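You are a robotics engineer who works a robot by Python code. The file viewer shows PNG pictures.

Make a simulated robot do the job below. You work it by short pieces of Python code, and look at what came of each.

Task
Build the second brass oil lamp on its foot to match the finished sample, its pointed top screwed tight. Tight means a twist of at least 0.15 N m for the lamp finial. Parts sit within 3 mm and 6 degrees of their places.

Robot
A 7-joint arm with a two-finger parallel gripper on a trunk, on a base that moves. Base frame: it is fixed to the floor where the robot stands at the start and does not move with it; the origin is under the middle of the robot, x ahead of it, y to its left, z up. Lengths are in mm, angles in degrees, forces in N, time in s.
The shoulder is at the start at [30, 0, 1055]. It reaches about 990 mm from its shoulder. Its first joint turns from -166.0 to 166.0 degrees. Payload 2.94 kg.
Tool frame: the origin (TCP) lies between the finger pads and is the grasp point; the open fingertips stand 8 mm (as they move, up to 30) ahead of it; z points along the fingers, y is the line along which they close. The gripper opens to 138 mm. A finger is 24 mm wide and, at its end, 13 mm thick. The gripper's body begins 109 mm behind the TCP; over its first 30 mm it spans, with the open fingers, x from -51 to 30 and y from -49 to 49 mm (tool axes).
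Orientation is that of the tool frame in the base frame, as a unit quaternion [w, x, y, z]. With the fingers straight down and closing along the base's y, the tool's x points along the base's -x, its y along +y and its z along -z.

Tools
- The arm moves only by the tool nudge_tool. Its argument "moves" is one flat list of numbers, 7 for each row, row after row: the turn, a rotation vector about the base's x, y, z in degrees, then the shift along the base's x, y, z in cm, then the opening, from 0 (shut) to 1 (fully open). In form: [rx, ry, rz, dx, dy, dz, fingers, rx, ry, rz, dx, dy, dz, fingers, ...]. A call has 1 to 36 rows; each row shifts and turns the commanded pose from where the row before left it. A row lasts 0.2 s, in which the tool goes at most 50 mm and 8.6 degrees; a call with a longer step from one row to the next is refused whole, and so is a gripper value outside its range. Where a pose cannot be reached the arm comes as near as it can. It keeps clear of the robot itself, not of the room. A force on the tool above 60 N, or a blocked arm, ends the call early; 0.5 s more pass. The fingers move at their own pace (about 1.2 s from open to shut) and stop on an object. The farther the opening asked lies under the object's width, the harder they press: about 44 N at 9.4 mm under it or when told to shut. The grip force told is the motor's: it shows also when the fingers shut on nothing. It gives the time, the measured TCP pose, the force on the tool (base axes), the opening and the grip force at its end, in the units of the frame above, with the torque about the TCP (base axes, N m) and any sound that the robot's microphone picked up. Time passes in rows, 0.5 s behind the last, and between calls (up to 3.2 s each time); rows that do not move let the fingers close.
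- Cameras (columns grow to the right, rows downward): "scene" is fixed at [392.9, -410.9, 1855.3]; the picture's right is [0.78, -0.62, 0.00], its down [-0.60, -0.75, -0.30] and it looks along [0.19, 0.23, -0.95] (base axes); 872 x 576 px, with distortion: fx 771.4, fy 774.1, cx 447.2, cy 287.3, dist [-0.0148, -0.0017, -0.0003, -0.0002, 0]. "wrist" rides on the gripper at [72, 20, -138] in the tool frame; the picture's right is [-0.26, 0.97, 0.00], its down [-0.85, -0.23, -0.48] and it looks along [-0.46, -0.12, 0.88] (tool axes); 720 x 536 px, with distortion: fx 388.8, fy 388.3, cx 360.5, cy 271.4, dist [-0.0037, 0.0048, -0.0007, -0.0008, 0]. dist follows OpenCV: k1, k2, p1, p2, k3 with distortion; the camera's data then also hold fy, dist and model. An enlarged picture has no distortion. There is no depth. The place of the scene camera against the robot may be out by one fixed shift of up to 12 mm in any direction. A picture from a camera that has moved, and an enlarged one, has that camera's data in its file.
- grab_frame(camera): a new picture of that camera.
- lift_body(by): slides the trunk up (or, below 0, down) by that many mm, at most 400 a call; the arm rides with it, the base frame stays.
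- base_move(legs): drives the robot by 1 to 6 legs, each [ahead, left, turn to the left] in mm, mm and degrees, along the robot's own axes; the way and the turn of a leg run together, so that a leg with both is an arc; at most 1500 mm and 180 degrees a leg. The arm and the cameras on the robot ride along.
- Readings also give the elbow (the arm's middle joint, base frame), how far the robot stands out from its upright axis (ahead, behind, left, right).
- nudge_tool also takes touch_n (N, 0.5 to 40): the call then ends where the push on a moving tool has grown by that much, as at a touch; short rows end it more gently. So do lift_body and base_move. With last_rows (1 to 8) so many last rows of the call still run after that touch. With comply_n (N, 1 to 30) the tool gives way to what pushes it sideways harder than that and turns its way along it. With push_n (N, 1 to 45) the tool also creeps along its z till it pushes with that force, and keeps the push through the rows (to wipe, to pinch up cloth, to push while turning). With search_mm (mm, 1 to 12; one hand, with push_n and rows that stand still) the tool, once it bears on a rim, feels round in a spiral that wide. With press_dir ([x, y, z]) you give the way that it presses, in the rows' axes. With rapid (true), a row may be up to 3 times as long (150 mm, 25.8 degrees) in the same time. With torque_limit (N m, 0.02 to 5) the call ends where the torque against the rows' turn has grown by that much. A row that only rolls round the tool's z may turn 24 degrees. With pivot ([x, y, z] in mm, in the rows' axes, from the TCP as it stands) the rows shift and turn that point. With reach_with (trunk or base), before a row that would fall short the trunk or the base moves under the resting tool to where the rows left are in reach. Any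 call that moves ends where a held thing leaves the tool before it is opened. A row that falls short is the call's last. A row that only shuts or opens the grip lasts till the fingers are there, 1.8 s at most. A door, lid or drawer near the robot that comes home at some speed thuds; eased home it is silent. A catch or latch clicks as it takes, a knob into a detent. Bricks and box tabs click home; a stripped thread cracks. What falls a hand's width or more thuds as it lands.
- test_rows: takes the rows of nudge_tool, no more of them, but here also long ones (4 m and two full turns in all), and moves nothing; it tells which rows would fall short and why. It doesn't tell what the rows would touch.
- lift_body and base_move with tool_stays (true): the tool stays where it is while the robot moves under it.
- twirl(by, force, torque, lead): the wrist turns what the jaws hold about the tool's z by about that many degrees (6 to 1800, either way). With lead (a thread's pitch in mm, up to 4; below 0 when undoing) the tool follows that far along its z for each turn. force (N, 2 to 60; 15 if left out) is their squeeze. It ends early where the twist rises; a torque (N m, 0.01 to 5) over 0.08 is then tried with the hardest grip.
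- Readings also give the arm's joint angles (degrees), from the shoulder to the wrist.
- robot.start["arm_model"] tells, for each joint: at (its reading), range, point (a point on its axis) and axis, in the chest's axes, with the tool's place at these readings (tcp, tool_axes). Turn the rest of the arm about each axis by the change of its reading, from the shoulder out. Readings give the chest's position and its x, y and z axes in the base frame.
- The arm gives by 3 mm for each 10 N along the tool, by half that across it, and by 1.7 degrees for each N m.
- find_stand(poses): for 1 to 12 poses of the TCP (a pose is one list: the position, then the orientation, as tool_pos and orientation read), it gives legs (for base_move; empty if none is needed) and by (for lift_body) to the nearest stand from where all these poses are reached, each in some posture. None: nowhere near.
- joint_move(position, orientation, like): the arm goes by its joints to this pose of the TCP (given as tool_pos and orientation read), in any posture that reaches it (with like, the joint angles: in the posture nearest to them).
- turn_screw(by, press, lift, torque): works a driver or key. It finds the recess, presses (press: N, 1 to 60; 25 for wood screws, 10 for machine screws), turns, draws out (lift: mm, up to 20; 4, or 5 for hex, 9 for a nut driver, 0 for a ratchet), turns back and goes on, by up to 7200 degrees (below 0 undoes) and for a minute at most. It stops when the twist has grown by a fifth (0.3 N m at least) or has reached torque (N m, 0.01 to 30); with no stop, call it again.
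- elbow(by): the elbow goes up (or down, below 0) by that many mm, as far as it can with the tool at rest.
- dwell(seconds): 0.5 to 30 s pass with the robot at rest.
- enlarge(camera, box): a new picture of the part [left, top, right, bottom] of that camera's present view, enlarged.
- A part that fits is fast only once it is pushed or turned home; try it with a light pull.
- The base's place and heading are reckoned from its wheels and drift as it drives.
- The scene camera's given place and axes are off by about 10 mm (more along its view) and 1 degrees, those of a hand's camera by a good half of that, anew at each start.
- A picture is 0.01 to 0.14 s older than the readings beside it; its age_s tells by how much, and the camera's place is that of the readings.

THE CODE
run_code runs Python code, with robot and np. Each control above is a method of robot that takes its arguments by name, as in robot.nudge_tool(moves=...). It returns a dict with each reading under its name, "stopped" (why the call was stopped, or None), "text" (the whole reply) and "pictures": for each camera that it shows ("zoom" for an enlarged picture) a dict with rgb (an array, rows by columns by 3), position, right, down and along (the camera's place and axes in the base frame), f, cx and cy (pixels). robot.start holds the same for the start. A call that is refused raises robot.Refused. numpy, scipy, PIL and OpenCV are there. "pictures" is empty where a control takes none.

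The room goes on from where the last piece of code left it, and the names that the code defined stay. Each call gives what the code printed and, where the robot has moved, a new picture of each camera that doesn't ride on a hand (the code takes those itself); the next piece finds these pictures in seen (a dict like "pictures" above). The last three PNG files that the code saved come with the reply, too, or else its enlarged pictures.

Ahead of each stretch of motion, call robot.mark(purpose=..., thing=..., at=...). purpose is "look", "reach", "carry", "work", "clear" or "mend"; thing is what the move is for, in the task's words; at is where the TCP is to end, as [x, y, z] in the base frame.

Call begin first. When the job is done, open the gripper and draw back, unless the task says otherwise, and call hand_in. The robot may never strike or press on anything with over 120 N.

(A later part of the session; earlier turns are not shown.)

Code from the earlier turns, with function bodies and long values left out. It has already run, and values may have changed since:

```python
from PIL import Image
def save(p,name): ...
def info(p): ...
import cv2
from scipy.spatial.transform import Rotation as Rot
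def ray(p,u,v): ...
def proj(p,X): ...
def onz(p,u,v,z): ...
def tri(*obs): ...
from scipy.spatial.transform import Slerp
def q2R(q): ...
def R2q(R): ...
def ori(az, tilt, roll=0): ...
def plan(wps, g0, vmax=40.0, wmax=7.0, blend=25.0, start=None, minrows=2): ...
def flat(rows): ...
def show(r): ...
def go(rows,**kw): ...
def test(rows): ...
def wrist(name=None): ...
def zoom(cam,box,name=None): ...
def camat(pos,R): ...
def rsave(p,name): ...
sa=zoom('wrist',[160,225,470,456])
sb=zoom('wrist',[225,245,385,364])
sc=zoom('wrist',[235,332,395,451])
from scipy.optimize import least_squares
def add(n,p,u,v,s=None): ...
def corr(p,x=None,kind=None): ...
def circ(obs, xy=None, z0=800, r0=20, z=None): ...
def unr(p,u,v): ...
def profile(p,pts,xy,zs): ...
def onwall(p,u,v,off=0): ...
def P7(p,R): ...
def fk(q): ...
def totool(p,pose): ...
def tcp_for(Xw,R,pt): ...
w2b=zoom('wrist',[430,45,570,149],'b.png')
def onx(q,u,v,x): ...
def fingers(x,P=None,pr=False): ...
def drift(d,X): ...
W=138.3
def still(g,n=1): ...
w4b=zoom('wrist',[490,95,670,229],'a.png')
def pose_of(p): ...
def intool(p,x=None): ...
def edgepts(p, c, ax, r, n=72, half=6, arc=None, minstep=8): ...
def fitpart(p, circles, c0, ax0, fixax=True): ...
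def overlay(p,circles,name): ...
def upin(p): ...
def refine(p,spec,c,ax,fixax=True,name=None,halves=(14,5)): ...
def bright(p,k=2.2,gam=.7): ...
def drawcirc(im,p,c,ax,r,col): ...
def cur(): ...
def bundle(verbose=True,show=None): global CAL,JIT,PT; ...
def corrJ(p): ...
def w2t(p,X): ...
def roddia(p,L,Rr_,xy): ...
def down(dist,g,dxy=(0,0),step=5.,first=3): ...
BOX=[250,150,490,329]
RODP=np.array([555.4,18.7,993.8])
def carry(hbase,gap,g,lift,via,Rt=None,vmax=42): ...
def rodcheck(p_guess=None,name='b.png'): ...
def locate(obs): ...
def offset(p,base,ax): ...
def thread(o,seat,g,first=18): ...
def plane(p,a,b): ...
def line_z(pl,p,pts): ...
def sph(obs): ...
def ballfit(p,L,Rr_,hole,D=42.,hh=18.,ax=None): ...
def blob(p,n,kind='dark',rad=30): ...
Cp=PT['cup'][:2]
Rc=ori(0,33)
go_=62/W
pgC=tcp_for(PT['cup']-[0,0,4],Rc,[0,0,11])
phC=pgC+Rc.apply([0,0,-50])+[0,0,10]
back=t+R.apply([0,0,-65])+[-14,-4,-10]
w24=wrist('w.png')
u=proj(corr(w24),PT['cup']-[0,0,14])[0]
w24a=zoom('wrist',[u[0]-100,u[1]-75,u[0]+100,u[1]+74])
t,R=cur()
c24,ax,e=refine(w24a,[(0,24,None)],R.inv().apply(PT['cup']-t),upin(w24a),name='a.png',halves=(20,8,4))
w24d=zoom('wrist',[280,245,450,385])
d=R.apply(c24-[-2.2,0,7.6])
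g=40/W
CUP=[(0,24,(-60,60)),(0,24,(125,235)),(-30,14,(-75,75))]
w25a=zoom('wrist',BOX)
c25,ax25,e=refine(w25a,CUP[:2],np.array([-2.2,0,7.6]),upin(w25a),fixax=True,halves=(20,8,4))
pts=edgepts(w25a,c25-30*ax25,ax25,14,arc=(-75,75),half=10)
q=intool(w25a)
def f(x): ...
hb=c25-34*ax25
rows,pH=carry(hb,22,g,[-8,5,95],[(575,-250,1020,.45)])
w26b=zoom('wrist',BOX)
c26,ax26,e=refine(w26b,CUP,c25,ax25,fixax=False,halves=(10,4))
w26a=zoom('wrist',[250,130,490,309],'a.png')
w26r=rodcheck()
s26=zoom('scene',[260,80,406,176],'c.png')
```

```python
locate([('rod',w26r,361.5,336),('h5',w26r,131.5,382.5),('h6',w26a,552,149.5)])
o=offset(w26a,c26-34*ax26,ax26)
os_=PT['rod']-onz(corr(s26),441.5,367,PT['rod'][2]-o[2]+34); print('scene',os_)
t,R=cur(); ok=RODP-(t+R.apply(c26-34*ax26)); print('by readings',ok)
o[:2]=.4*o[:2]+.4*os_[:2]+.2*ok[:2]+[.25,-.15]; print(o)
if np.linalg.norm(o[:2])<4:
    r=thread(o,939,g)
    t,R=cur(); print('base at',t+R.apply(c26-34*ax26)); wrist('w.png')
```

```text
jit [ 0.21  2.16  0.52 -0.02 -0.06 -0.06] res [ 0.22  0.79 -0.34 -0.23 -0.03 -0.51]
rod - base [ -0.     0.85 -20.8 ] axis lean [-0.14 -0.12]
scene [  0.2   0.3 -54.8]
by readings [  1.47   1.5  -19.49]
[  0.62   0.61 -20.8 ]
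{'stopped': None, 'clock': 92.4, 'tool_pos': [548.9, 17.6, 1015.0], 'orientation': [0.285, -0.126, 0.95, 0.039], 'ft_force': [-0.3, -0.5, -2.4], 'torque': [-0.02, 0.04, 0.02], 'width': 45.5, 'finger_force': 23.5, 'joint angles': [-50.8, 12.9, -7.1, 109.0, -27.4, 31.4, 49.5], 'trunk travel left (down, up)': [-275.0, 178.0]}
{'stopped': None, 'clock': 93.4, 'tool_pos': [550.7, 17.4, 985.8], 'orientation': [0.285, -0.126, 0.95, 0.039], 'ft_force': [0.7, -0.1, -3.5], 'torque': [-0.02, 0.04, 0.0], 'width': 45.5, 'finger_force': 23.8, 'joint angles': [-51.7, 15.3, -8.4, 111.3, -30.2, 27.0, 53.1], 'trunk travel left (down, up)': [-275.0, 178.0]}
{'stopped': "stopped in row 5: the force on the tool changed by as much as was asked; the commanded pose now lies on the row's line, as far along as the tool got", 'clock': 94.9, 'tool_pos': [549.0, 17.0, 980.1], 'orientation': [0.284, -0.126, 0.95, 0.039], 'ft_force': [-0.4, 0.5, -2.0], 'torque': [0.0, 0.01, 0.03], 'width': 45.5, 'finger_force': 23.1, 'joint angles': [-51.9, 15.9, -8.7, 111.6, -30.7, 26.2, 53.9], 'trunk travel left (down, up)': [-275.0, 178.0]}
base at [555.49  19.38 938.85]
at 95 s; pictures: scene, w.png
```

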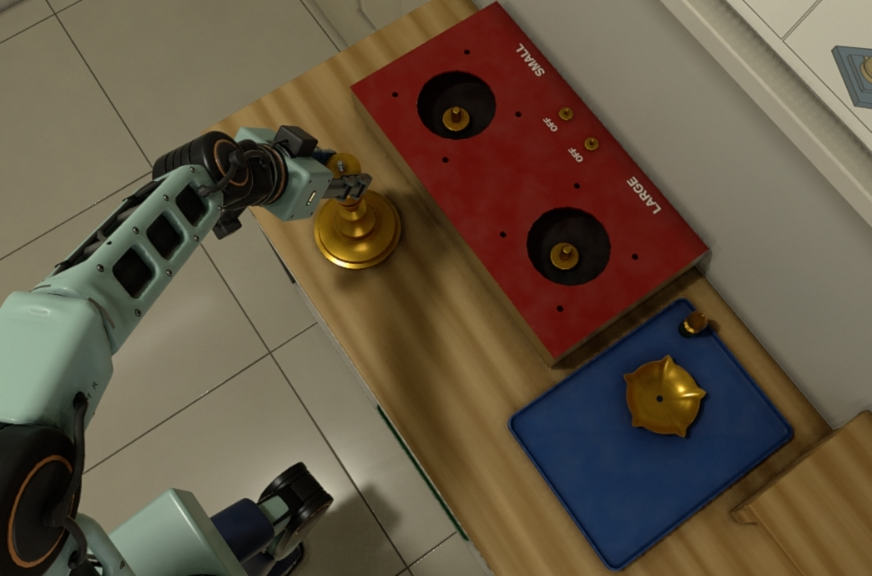

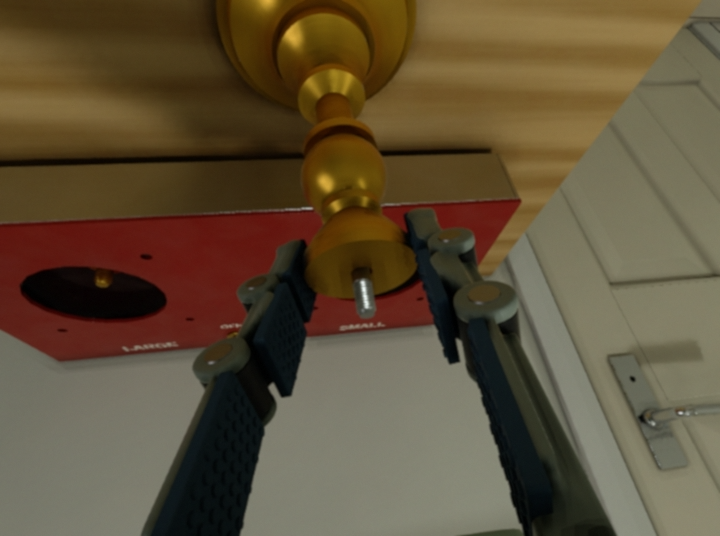

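```python
Image.fromarray(bright(dict(rgb=np.array(sc['rgb'])[::-1,::-1][150:330,130:560]),1.6)).resize((1290,540),Image.BICUBIC).save('a.png')
qs=corrJ(sc); qa=corrJ(sa); qb=corrJ(sb)
U=lambda u,v:(719-u,539-v)
def f(x,kL,kR):
    c=np.array([x[0],x[1],x[2]]); tip=lambda k:c+60*np.array([np.cos(np.radians(x[3]+72*k)),np.sin(np.radians(x[3]+72*k)),0])
    out=list(proj(qs,tip(kL))[0]-U(159,254))+list(proj(qs,tip(kR))[0]-U(523,195))+list(proj(qs,c+[0,0,58])[0]-U(319.5,19))+list((proj(qs,c-[0,0,22+34+18])[0]-U(372.5,455))/2)
    return out
for y0 in (0,30,-30):
  for kR in (2,3):
    s=least_squares(f,[535,-920,1010,y0],args=(0,kR)); print(kR,s.x,np.round(s.cost,1),s.fun,[np.round(np.array([719,539])-proj(qs,s.x[:3]+60*np.array([np.cos(np.radians(s.x[3]+72*k)),np.sin(np.radians(s.x[3]+72*k)),0]))[0]).tolist() for k in range(5)])
Dc=np.mean([PT[k] for k in 'ABCDE'],0); print(Dc,[np.degrees(np.arctan2(*(PT[k]-Dc)[1::-1])).round(1) for k in 'ABCDE'])
sd_=zoom('scene',[610,345,730,445],'b.png')
```

```text
2 [ 545.71 -938.79 1007.     31.87] 4.7 [ 1.9   1.06 -0.43 -0.44 -1.12 -1.13 -0.57  1.22] [[157.0, 253.0], [307.0, 240.0], [523.0, 195.0], [476.0, 189.0], [270.0, 222.0]]
3 [ 538.03 -920.97 1006.33   10.8 ] 28.4 [-1.74 -0.04  1.32  4.19  0.64 -1.32 -0.6  -5.65] [[161.0, 254.0], [232.0, 258.0], [484.0, 214.0], [522.0, 191.0], [331.0, 216.0]]
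2 [ 545.71 -938.79 1007.     31.87] 4.7 [ 1.9   1.06 -0.43 -0.44 -1.12 -1.13 -0.57  1.22] [[157.0, 253.0], [307.0, 240.0], [523.0, 195.0], [476.0, 189.0], [270.0, 222.0]]
3 [ 538.03 -920.97 1006.33   10.8 ] 28.4 [-1.74 -0.04  1.32  4.19  0.64 -1.32 -0.6  -5.65] [[161.0, 254.0], [232.0, 258.0], [484.0, 214.0], [522.0, 191.0], [331.0, 216.0]]
2 [ 545.71 -938.79 1007.     31.87] 4.7 [ 1.9   1.06 -0.43 -0.44 -1.12 -1.13 -0.57  1.22] [[157.0, 253.0], [307.0, 240.0], [523.0, 195.0], [476.0, 189.0], [270.0, 222.0]]
3 [ 538.03 -920.97 1006.33   10.8 ] 28.4 [-1.74 -0.04  1.32  4.19  0.64 -1.32 -0.6  -5.65] [[161.0, 254.0], [232.0, 258.0], [484.0, 214.0], [522.0, 191.0], [331.0, 216.0]]
[ 730.32 -444.68  807.91] [np.float64(39.2), np.float64(-32.5), np.float64(-104.7), np.float64(-176.7), np.float64(111.3)]
at 95 s; pictures: a.png, b.png
```

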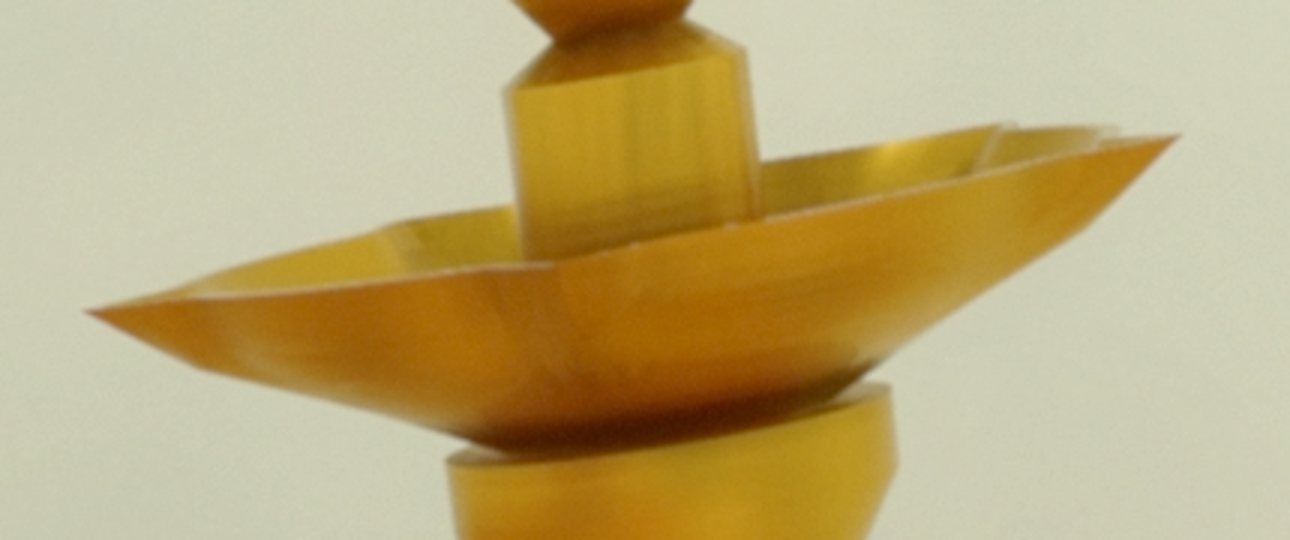

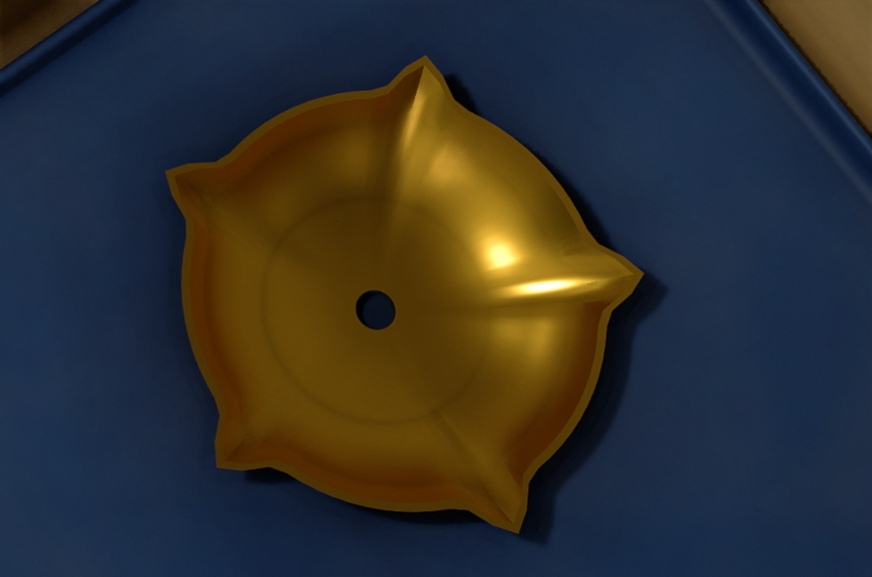

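```python
q=corr(sd_); im=cv2.GaussianBlur(np.array(sd_['rgb']).astype(np.float32),(0,0),.8)
def rimr(a):
    rs=np.arange(44,64,.05); P=Dc+np.outer(rs,[np.cos(np.radians(a)),np.sin(np.radians(a)),0]); u=proj(q,P).astype(np.float32)
    v=cv2.remap(im,u[:,0][None],u[:,1][None],cv2.INTER_LINEAR)[0]; m=v[:,0]>0.5*(v[:,0][-20:].mean()+85)
    return rs[np.where(m)[0].max()]
for sgn in (1,-1):
    print([(round(float(-rimr(3.3+sgn*(90+b))*np.sin(np.radians(b))),1),round(float(rimr(3.3+sgn*(90+b))*np.cos(np.radians(b))),1)) for b in range(-24,22,3)])
```

```text
[(20.3, 45.6), (17.9, 46.5), (15.4, 47.5), (12.9, 48.2), (10.4, 48.8), (7.8, 49.3), (5.2, 49.6), (2.6, 49.8), (-0.0, 49.9), (-2.6, 49.8), (-5.3, 50.0), (-8.0, 50.6), (-11.3, 53.2), (-14.8, 55.4), (-18.4, 56.8), (-20.5, 53.4)]
[(20.2, 45.4), (17.8, 46.4), (15.4, 47.3), (12.9, 48.0), (10.3, 48.6), (7.8, 49.1), (5.2, 49.4), (2.6, 49.6), (-0.0, 49.7), (-2.6, 49.6), (-5.2, 49.8), (-8.0, 50.4), (-11.2, 52.9), (-14.8, 55.1), (-18.4, 56.6), (-20.5, 53.3)]
at 95 s; pictures: none, as the robot has not moved
```

```python
Rd=ori(3.3,33); go_=116/W
pgD=tcp_for(Dc,Rd,[5.7,0,5]); phD=pgD+Rd.apply([0,0,-50])+[0,0,8]; print(pgD,phD)
t,R=cur(); back=t+R.apply([0,0,-65])+[-18,-5,-8]
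rows=plan([(back,R,64/W),(np.array([520,-110,1010.]),ori(12,33),80/W),(np.array([665,-400,940.]),ori(4,33),go_),(phD,Rd,go_)],62/W,vmax=45,blend=30,start=(t,R)); test(rows)
robot.mark(purpose='clear',thing='cup-shaped lamp part',at=[float(x) for x in back])
r=go(still(62/W))
robot.mark(purpose='reach',thing='lamp dish',at=[float(x) for x in pgD])
r=go(rows)
w27=wrist('w.png'); u=proj(corr(w27),Dc)[0]; w27a=zoom('wrist',[u[0]-140,u[1]-104,u[0]+140,u[1]+104],'a.png')
print(proj(corr(w27a),[PT[k] for k in 'ABCDE']),proj(corr(w27a),PT['dish']))
```

```text
[ 732.37 -444.57  815.21] [ 705.18 -446.13  865.14]
16 rows: every row is in reach
{'stopped': None, 'clock': 95.5, 'tool_pos': [549.2, 17.1, 980.3], 'orientation': [0.285, -0.126, 0.95, 0.039], 'ft_force': [-0.8, -0.3, 0.0], 'torque': [0.01, -0.01, 0.03], 'width': 62.0, 'finger_force': 0.0, 'joint angles': [-51.9, 15.9, -8.6, 111.6, -30.7, 26.2, 53.9], 'trunk travel left (down, up)': [-275.0, 178.0]}
{'stopped': None, 'clock': 99.1, 'tool_pos': [705.8, -446.0, 863.9], 'orientation': [0.284, -0.027, 0.958, 0.008], 'ft_force': [0.4, 0.3, -1.2], 'torque': [-0.01, 0.02, -0.05], 'width': 115.8, 'finger_force': 0.0, 'joint angles': [18.0, 33.0, 2.3, 106.9, 47.3, 12.6, -63.4], 'trunk travel left (down, up)': [-275.0, 178.0]}
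[[544.72 352.93]
 [269.67 420.08]
 [ 57.75 285.53]
 [266.98  33.93]
 [635.26 128.38]] [[348.25 210.95]]
at 99 s; pictures: scene, w.png, a.png
```

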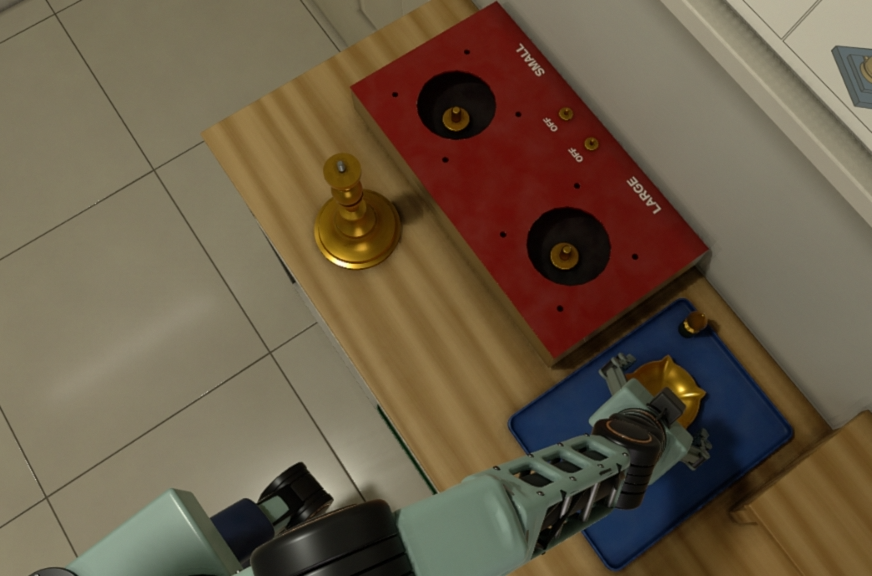

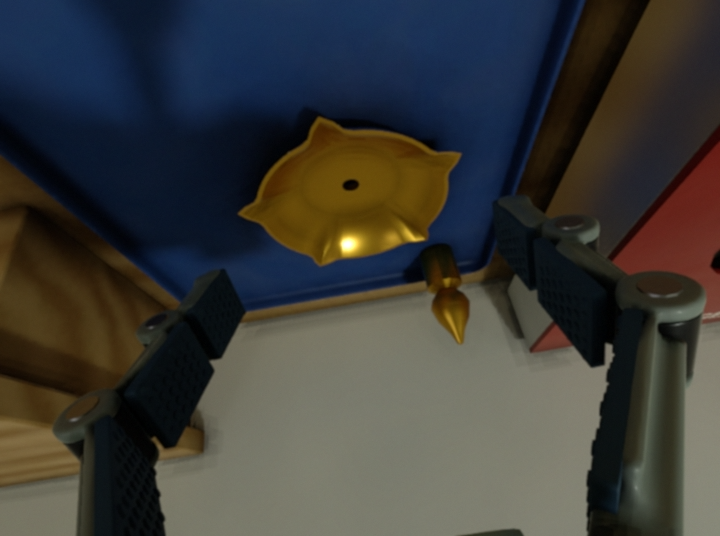

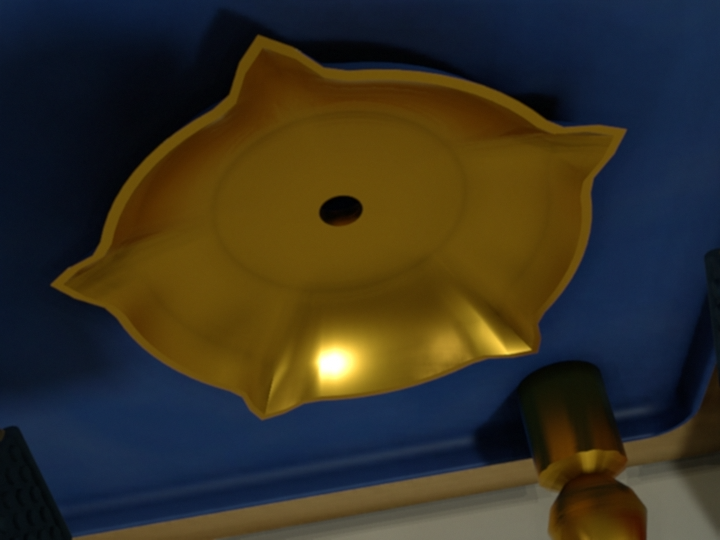

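```python
def dishfit(p,tips,hole=None,free=False,up=None):
    q=intool(p); up=upin(p) if up is None else up
    def un(x):
        ax=Rot.from_rotvec(np.radians([x[4],x[5],0])).apply(up); e1=np.cross([0,1,0],ax); e1/=np.linalg.norm(e1); e1*=-np.sign(e1[0]); e2=np.cross(ax,e1)
        return x[:3],ax,e1,e2
    def f(x):
        c,ax,e1,e2=un(x); out=[]
        for k,u in tips.items():
            a=np.radians(x[3]+dict(A=36,B=-36,C=-108,D=180,E=108)[k]); out+=list(proj(q,c+60*(np.cos(a)*e1+np.sin(a)*e2))[0]-u)
        if hole is not None: out+=list(proj(q,c-16*ax)[0]-hole)
        return np.r_[out,x[4:]/(3 if free else .02)]
    s=least_squares(f,[5,0,30,0,0,0]); print('dish',s.x,s.fun); return un(s.x)[:2]+(s.x[3],)
w27f=zoom('wrist',[385,235,505,355],'b.png')
c27,ax27,yaw=dishfit(w27a,dict(A=(538,352),B=(263,419.5),C=(50,285),D=(259,34.5),E=(627.5,128.5)),(341,210.5))
t,R=cur(); print(t+R.apply(c27))
d=R.apply(c27-[5.7,0,5]); g=93/W
rows=plan([(t+d,R,112/W)],go_,vmax=20,start=(t,R))
r=go(rows)
w28=wrist('w.png'); w28a=zoom('wrist',[175,125,545,400],'a.png')
```

```text
dish [ 9.85 -0.69 62.25  0.09  0.    0.  ] [ 0.2   0.29 -0.62  0.4   0.71 -0.21 -0.34 -0.27 -0.17 -0.09  0.26  0.11  0.01  0.08]
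[ 731.23 -445.72  806.6 ]
{'stopped': None, 'clock': 100.6, 'tool_pos': [733.1, -445.6, 814.6], 'orientation': [0.283, -0.026, 0.959, 0.009], 'ft_force': [-1.2, -0.3, 0.3], 'torque': [0.0, 0.03, 0.01], 'width': 112.5, 'finger_force': 0.0, 'joint angles': [19.9, 41.7, 6.2, 101.5, 47.9, 8.6, -65.3], 'trunk travel left (down, up)': [-275.0, 178.0]}
at 101 s; pictures: scene, b.png, w.png, a.png
```

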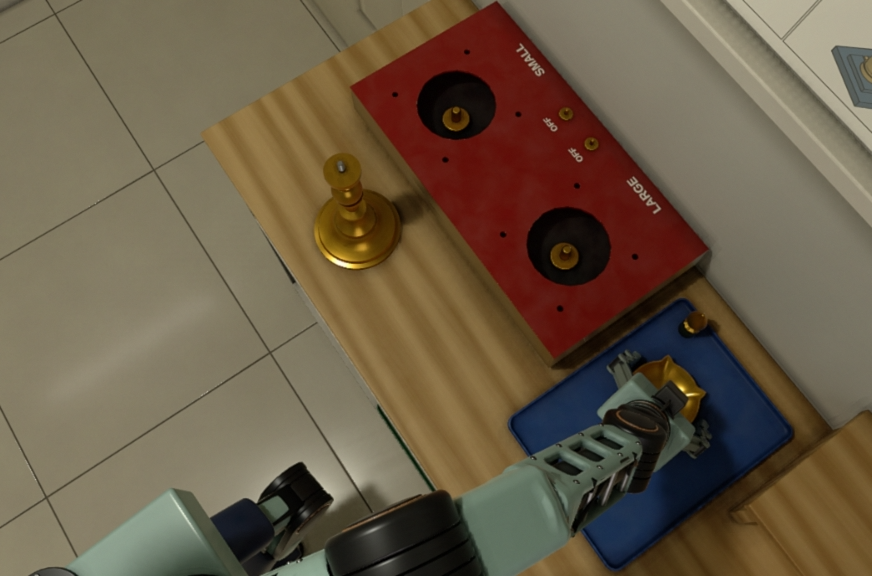

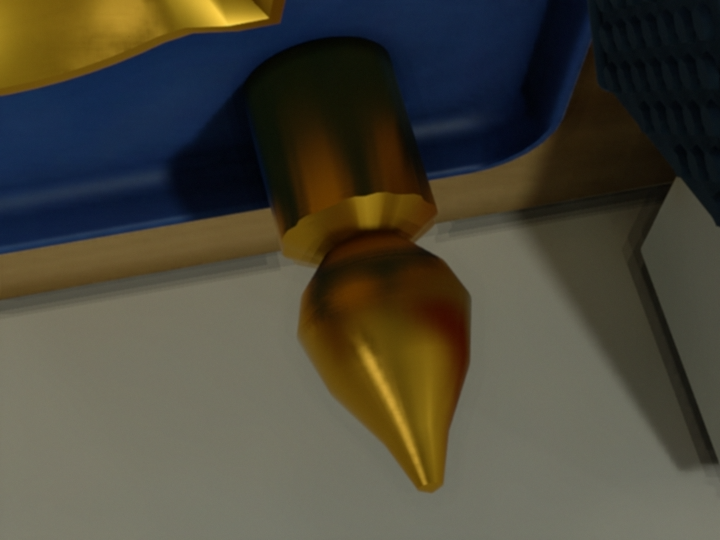

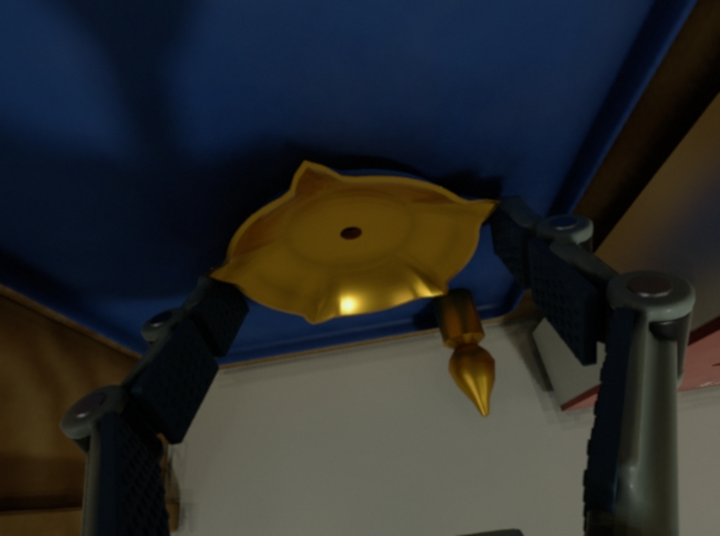

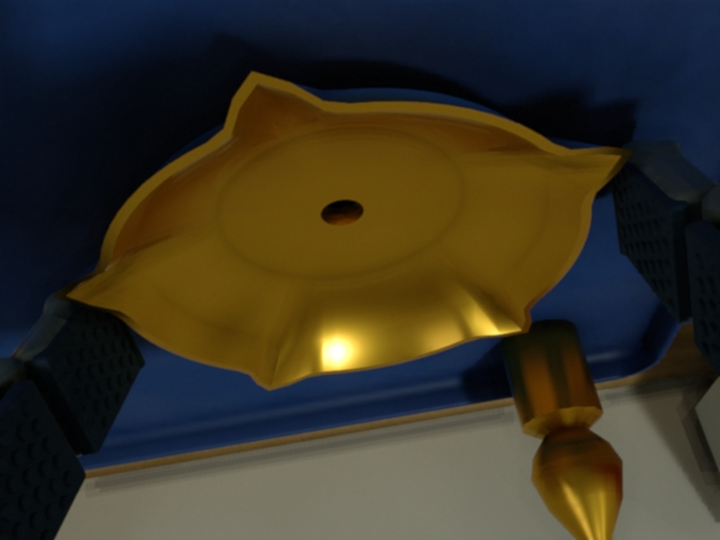

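```python
c28,ax28,yaw=dishfit(w28a,dict(A=(529,332),B=(271,390),C=(64.5,295),D=(251,71),E=(630,150)),(342,211.5))
w28f=zoom('wrist',[400,280,590,421])
r=go(still(g,2))
robot.mark(purpose='carry',thing='lamp dish',at=[557.,18.,1002.])
r=go(np.array([[0,0,0,0,0,z,g] for z in (.2,.4,.6)]))
DB=[175,125,545,400]
w29a=zoom('wrist',DB,'a.png')
```

```text
dish [ 3.29 -0.55  8.08  0.57 -0.01 -0.01] [-1.23 -2.91  1.55 -1.79 -4.66  1.09  2.09  2.95  0.12 -1.85  1.56  0.47 -0.26 -0.58]
{'stopped': None, 'clock': 101.7, 'tool_pos': [733.1, -446.0, 814.7], 'orientation': [0.283, -0.026, 0.959, 0.009], 'ft_force': [-0.6, -0.3, 0.3], 'torque': [0.02, 0.0, 0.01], 'width': 100.6, 'finger_force': 26.5, 'joint angles': [20.0, 41.7, 6.3, 101.5, 47.9, 8.5, -65.3], 'trunk travel left (down, up)': [-275.0, 178.0]}
{'stopped': None, 'clock': 102.8, 'tool_pos': [729.4, -445.7, 826.0], 'orientation': [0.283, -0.027, 0.959, 0.009], 'ft_force': [0.4, 0.3, -1.8], 'torque': [-0.03, 0.05, -0.01], 'width': 100.6, 'finger_force': 26.6, 'joint angles': [18.3, 40.2, 4.1, 101.6, 47.3, 10.2, -63.7], 'trunk travel left (down, up)': [-275.0, 178.0]}
at 103 s; pictures: scene, a.png
```

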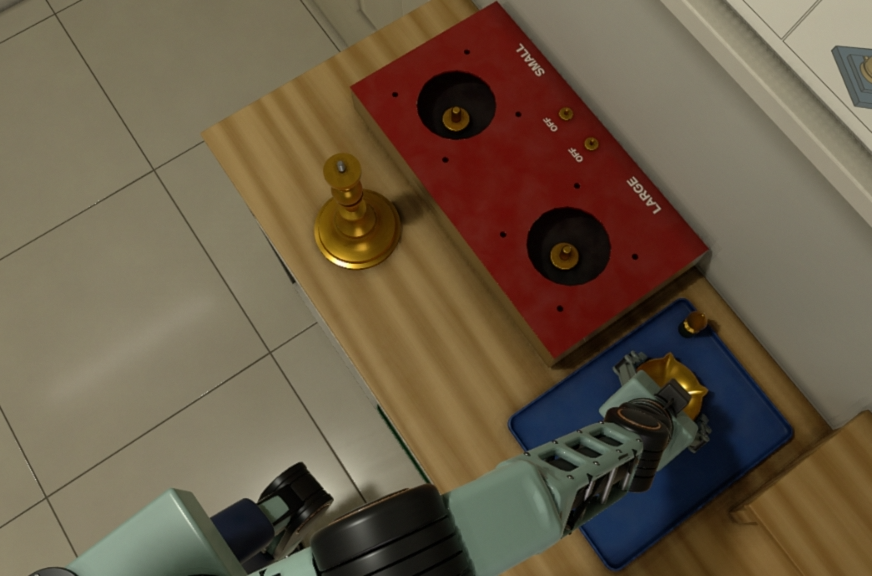

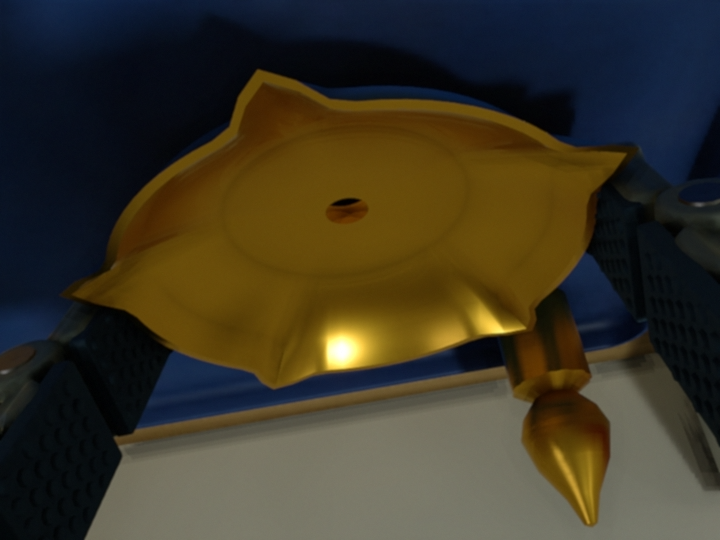

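```python
c29,ax29,yaw=dishfit(w29a,dict(A=(534,329.5),B=(275,389),C=(60,295),D=(258,69)),(347,210.5),free=True)
Rr2=ori(-4.1-yaw,33); hb=c29-22*ax29
RODP=np.array([555.4,19.0,993.8])
t,R=cur(); pH=tcp_for(RODP+[0,0,42],Rr2,hb); mid=Slerp([0,1],Rot.concatenate([R,Rr2]))
rows=plan([(t+[-12,0,90],R,g),(np.array([630,-270,1020.]),mid(.45),g),(pH+[5,-120,6],mid(.9),g),(pH,Rr2,g)],g,vmax=40,blend=35,start=(t,R)); print(pH); test(rows)
r=go(rows)
w30=wrist('w.png'); w30a=zoom('wrist',DB,'a.png'); w30r=rodcheck(); s30=zoom('scene',[265,75,411,195])
```

```text
dish [4.15 0.7  6.03 0.53 0.02 0.01] [-0.52  0.07 -0.04 -0.21 -0.02  0.3  -0.22 -0.16  0.85  0.03  0.01  0.  ]
[ 555.48   18.32 1065.12]
18 rows: every row is in reach
{'stopped': None, 'clock': 107.0, 'tool_pos': [559.3, 18.4, 1063.9], 'orientation': [0.284, 0.036, 0.958, -0.012], 'ft_force': [-0.2, 0.2, -0.9], 'torque': [-0.01, 0.0, 0.0], 'width': 100.6, 'finger_force': 26.7, 'joint angles': [-71.3, 17.8, -28.1, 95.7, -22.5, 48.8, 62.4], 'trunk travel left (down, up)': [-275.0, 178.0]}
at 107 s; pictures: scene, w.png, a.png, b.png
```

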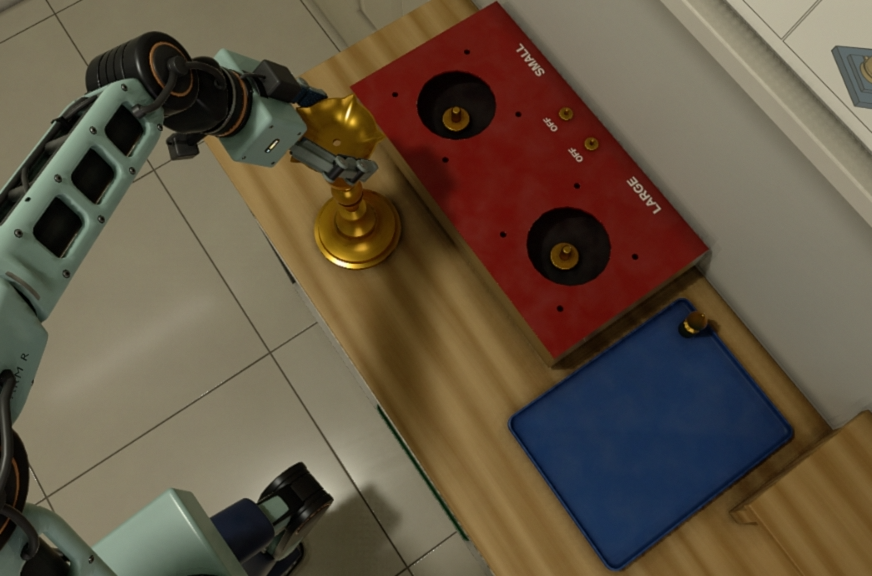

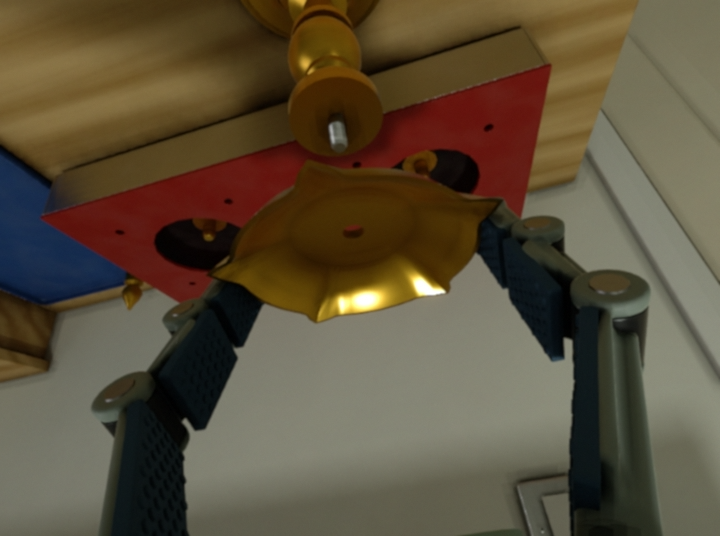

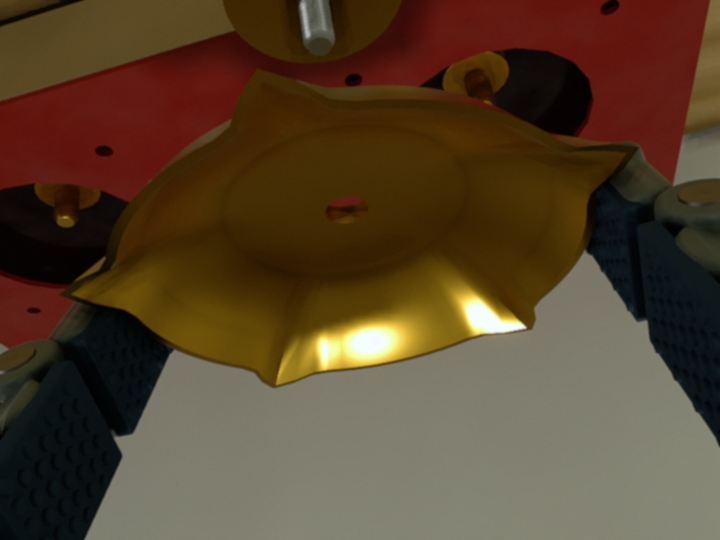

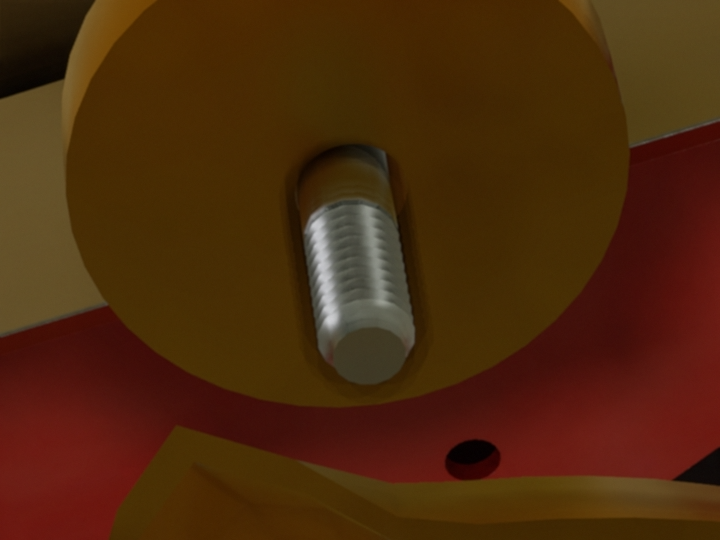

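```python
save(s30,'a.png')
c30,ax30,yaw=dishfit(w30a,dict(A=(534,329.5),B=(274.5,388.5),C=(60,294.5),D=(258,69),E=(637,146)),(347,210),free=True)
locate([('rod',w30r,368.5,355.5),('h5',w30r,473,459.5),('h6',w30a,610,7),('h2',w30a,104,151),('jet',w30a,65.5,221),('h3',w30a,33.5,310.5)])
o=offset(w30a,c30-22*ax30,ax30)
t,R=cur(); ok=RODP-(t+R.apply(c30-22*ax30)); print('by readings',ok)
print(proj(corr(s30),PT['rod']-o+[0,0,6]))
```

```text
dish [ 3.95  0.48  6.75  0.53  0.27 -0.38] [-1.67 -0.09  0.24  0.01  0.71  0.07 -0.65 -0.23  0.99 -0.13  0.24  0.5   0.09 -0.13]
jit [-11.85   1.39  17.45   1.59   3.83  -2.4 ] res [  13.97  -15.3   -51.1    26.95  -30.68   64.34 -103.14   -2.7  -125.35    6.63  333.19  -82.46]
rod - base [-15.57   3.33 -30.64] axis lean [0.59 0.15]
by readings [ -3.51   0.01 -41.09]
[[485.52 327.97]]
at 107 s; pictures: a.png
```

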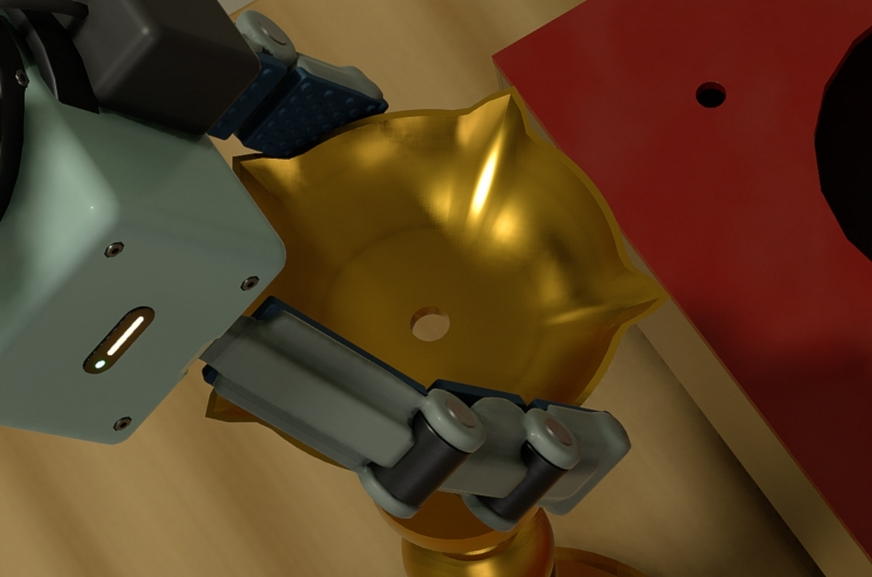

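```python
locate([('rod',w30r,368.5,355.5),('h5',w30r,473,459.5),('h6',w30a,610,7),('h2',w30a,104,151),('jet',w30a,65.5,221),('h4',w30a,33.5,310.5)])
o=offset(w30a,c30-22*ax30,ax30)
os_=PT['rod']-onz(corr(s30),430,323.5,PT['rod'][2]-o[2]+6); print('scene',os_,'readings',ok)
```

```text
jit [-0.44  0.61  0.3  -0.01 -0.05 -0.08] res [ 0.06  0.3  -0.35 -0.18 -0.02 -0.06 -0.44 -0.72  0.67  0.78 -0.06 -0.1 ]
rod - base [ -3.59   0.35 -42.19] axis lean [-0.34  0.34]
scene [ -3.02  -0.01 -48.19] readings [ -3.51   0.01 -41.09]
at 107 s; pictures: none, as the robot has not moved
```

```python
r=go(np.vstack([down(40,g,(-3.2,0.1),step=5),down(29,g,step=3.6)]),touch_n=3)
t,R=cur(); print('base at',t+R.apply(c30-22*ax30)); wrist('w.png'); w31a=zoom('wrist',DB,'a.png')
```

```text
{'stopped': "stopped in row 16: the force on the tool changed by as much as was asked; the commanded pose now lies on the row's line, as far along as the tool got", 'clock': 110.6, 'tool_pos': [554.8, 17.9, 1006.9], 'orientation': [0.284, 0.036, 0.958, -0.011], 'ft_force': [2.1, 2.5, -2.2], 'torque': [0.07, -0.06, 0.04], 'width': 100.6, 'finger_force': 26.6, 'joint angles': [-71.8, 21.0, -28.3, 101.9, -24.4, 40.4, 67.5], 'trunk travel left (down, up)': [-276.0, 178.0]}
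base at [555.14  17.81 976.35]
at 111 s; pictures: scene, w.png, a.png
```

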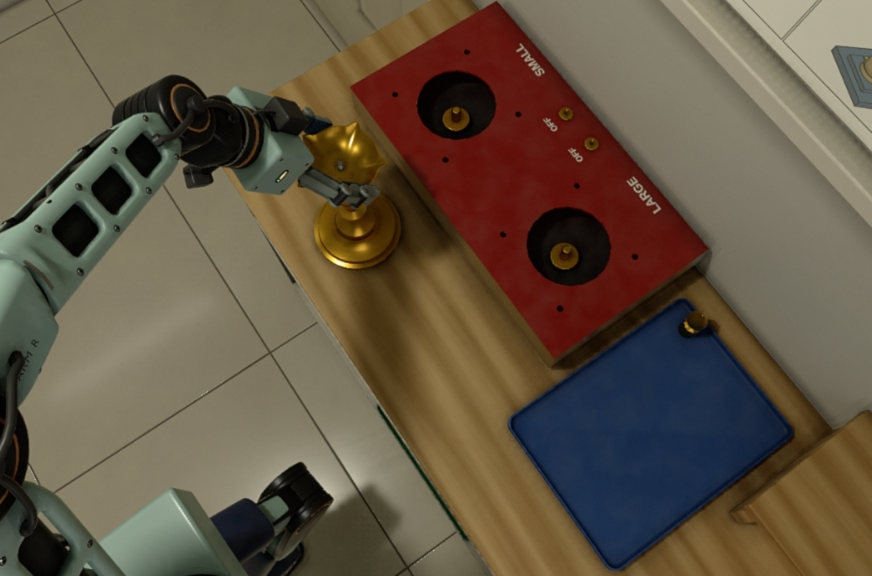

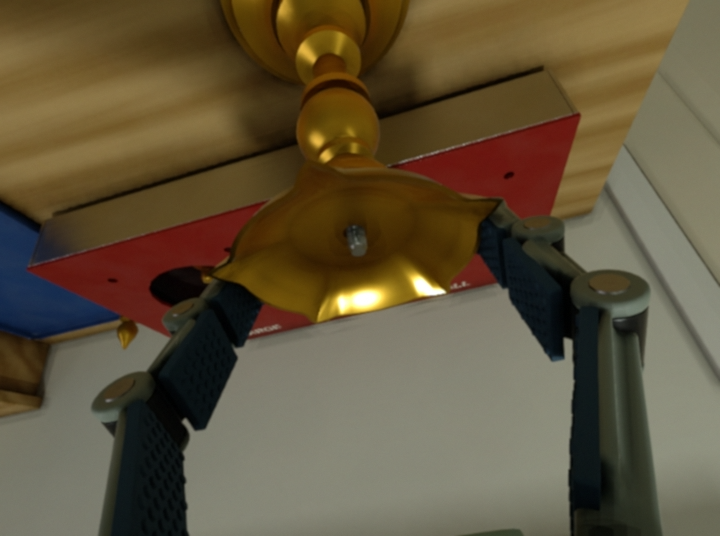

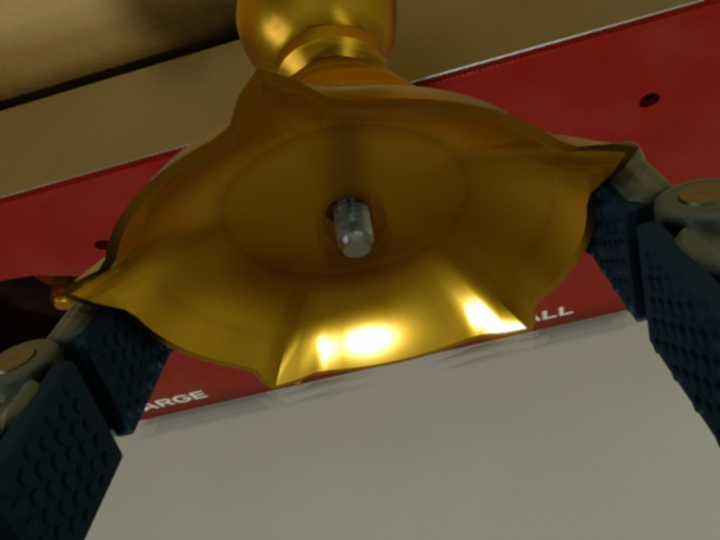

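```python
r=go(down(8,g,(0.5,0.7),step=1.6,first=1),touch_n=4.5)
t,R=cur(); print('base at',t+R.apply(c30-22*ax30)); w32a=zoom('wrist',DB,'a.png'); w32r=zoom('wrist',[295,195,415,284],'b.png')
# finial profile from the side views
Fxy=PT['fin'][:2]; print(PT['fin'])
Image.fromarray(bright(w28f,1.6)).save('c.png')
```

```text
{'stopped': "stopped in row 5: the force on the tool changed by as much as was asked; the commanded pose now lies on the row's line, as far along as the tool got", 'clock': 112.3, 'tool_pos': [555.7, 16.9, 1002.4], 'orientation': [0.284, 0.037, 0.958, -0.012], 'ft_force': [-0.1, -0.3, 0.1], 'torque': [0.05, 0.01, 0.0], 'width': 100.6, 'finger_force': 26.5, 'joint angles': [-71.6, 21.5, -28.3, 102.0, -24.4, 40.0, 67.6], 'trunk travel left (down, up)': [-276.0, 178.0]}
base at [556.24  17.45 972.79]
[ 831.49 -396.94  859.65]
at 112 s; pictures: scene, a.png, b.png, c.png
```

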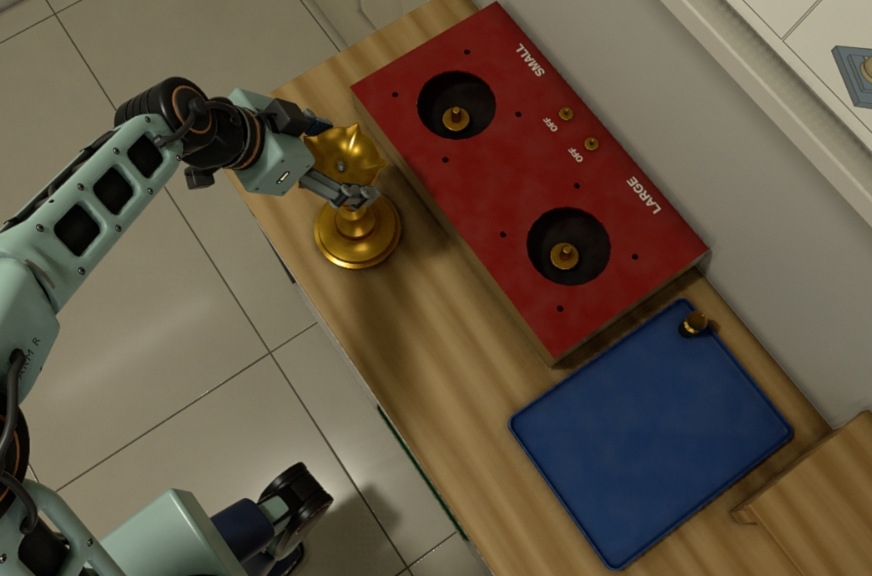

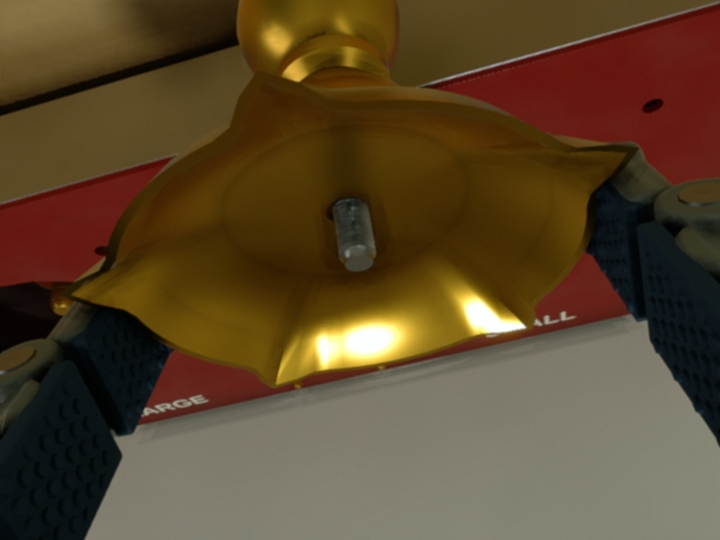

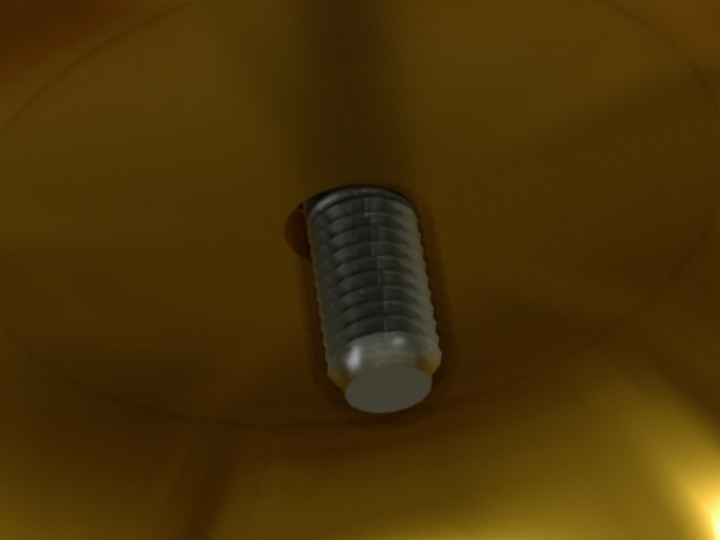

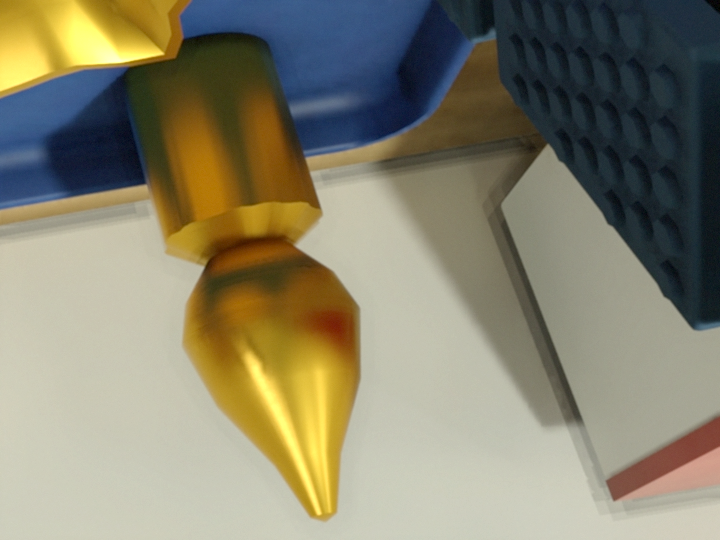

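```python
def prof(p,pts,tipuv):
    q=corr(p); o,d=ray(q,*tipuv); T=o+d*np.linalg.norm(PT['fin']-o); out=[]
    for u in pts:
        o,d=ray(q,*u); dh=d[:2]; s=((T[:2]-o[:2])@dh)/(dh@dh); X=o+s*d; out.append((round(X[2]-T[2]+73.7,1),round(2*np.linalg.norm(X[:2]-T[:2]),1)))
    return [(float(a),float(b)) for a,b in out]
print('L',prof(w28f,[(128,95),(148,180),(166,247),(206,264),(188,298),(183,340),(218,405),(273,468),(308,513)],(323,516)))
print('R',prof(w28f,[(272,55),(298,140),(321,212),(295,243),(333,270),(359,308),(360,378),(341,458),(337,510)],(323,516)))
print('shank top',circ([(w27f,[(280,240),(437,208),(380,192),(330,206),(420,196)])],None,z=814),circ([(w27f,[(247,95),(345,37),(385,50),(290,48)])],None,z=786))
# pitch
q=corr(w32r); o,d=ray(q,389,389); T=o+d*np.linalg.norm(PT['rod']-o); back_=(o-T)*[1,1,0]; back_/=np.linalg.norm(back_); side=np.cross([0,0,1],back_)
zs=np.arange(-13,-3,.02); imr=np.array(w32r['rgb']).astype(np.float32).mean(2)
for a in (-30,0,30):
    P=T+3.9*(np.cos(np.radians(a))*back_+np.sin(np.radians(a))*side)+np.outer(zs,[0,0,1]); u=proj(q,P).astype(np.float32); v=cv2.remap(imr,u[:,0][None],u[:,1][None],cv2.INTER_LINEAR)[0]; v=v-np.polyval(np.polyfit(zs,v,2),zs)
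    ps=np.arange(.8,2.2,.005); print('pitch',ps[np.argmax([abs((v*np.exp(2j*np.pi*zs/p)).sum()) for p in ps])])
t,R=cur()
for lean in (0,6,8,10,12,15):
    Rf=ori(-6,lean); pf=tcp_for([831.5,-396.9,786+16],Rf,[0,0,19])
    rows=plan([(np.array([600,-200,1060.]),ori(-5,25),.4),(pf+[-15,0,90],Rf,.4),(pf,Rf,.4)],.8,vmax=45,start=(t,R)); print(lean,pf,end=' '); test(rows)
```

```text
L [(1.5, 23.8), (17.3, 24.5), (29.2, 24.3), (33.3, 13.4), (38.1, 21.7), (44.5, 26.6), (55.3, 21.2), (65.8, 10.2), (72.9, 3.9)]
R [(1.2, 26.4), (16.9, 26.0), (29.5, 26.0), (33.3, 15.4), (39.0, 24.0), (45.6, 28.0), (55.8, 22.0), (66.3, 9.8), (73.3, 4.3)]
shank top [ 834.56 -398.32  814.     26.69    0.39] [-396073.34 -107415.97     786.    822142.87       5.8 ]
pitch 1.2350000000000003
pitch 1.2400000000000004
pitch 1.2350000000000003
0 [ 831.5 -396.9  821. ] 17 rows: would fall short: row 14, 15 (row 14: the arm is stretched; short by 14.0 mm and 1.0 degrees; no clear posture reaches the last pose from here; it does with the base 100.0 mm ahead and 0.0 to the left; it does with the tool turned by [19.0, -23.0, 0.0] degrees about the base axes; with reach_with the robot looks for a place from which the rows are in reach)
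6 [ 829.52 -396.69  820.9 ] 17 rows: every row is in reach
8 [ 828.87 -396.62  820.82] 17 rows: every row is in reach
10 [ 828.22 -396.56  820.71] 17 rows: every row is in reach
12 [ 827.57 -396.49  820.58] 17 rows: every row is in reach
15 [ 826.61 -396.39  820.35] 17 rows: every row is in reach
at 112 s; pictures: scene
```

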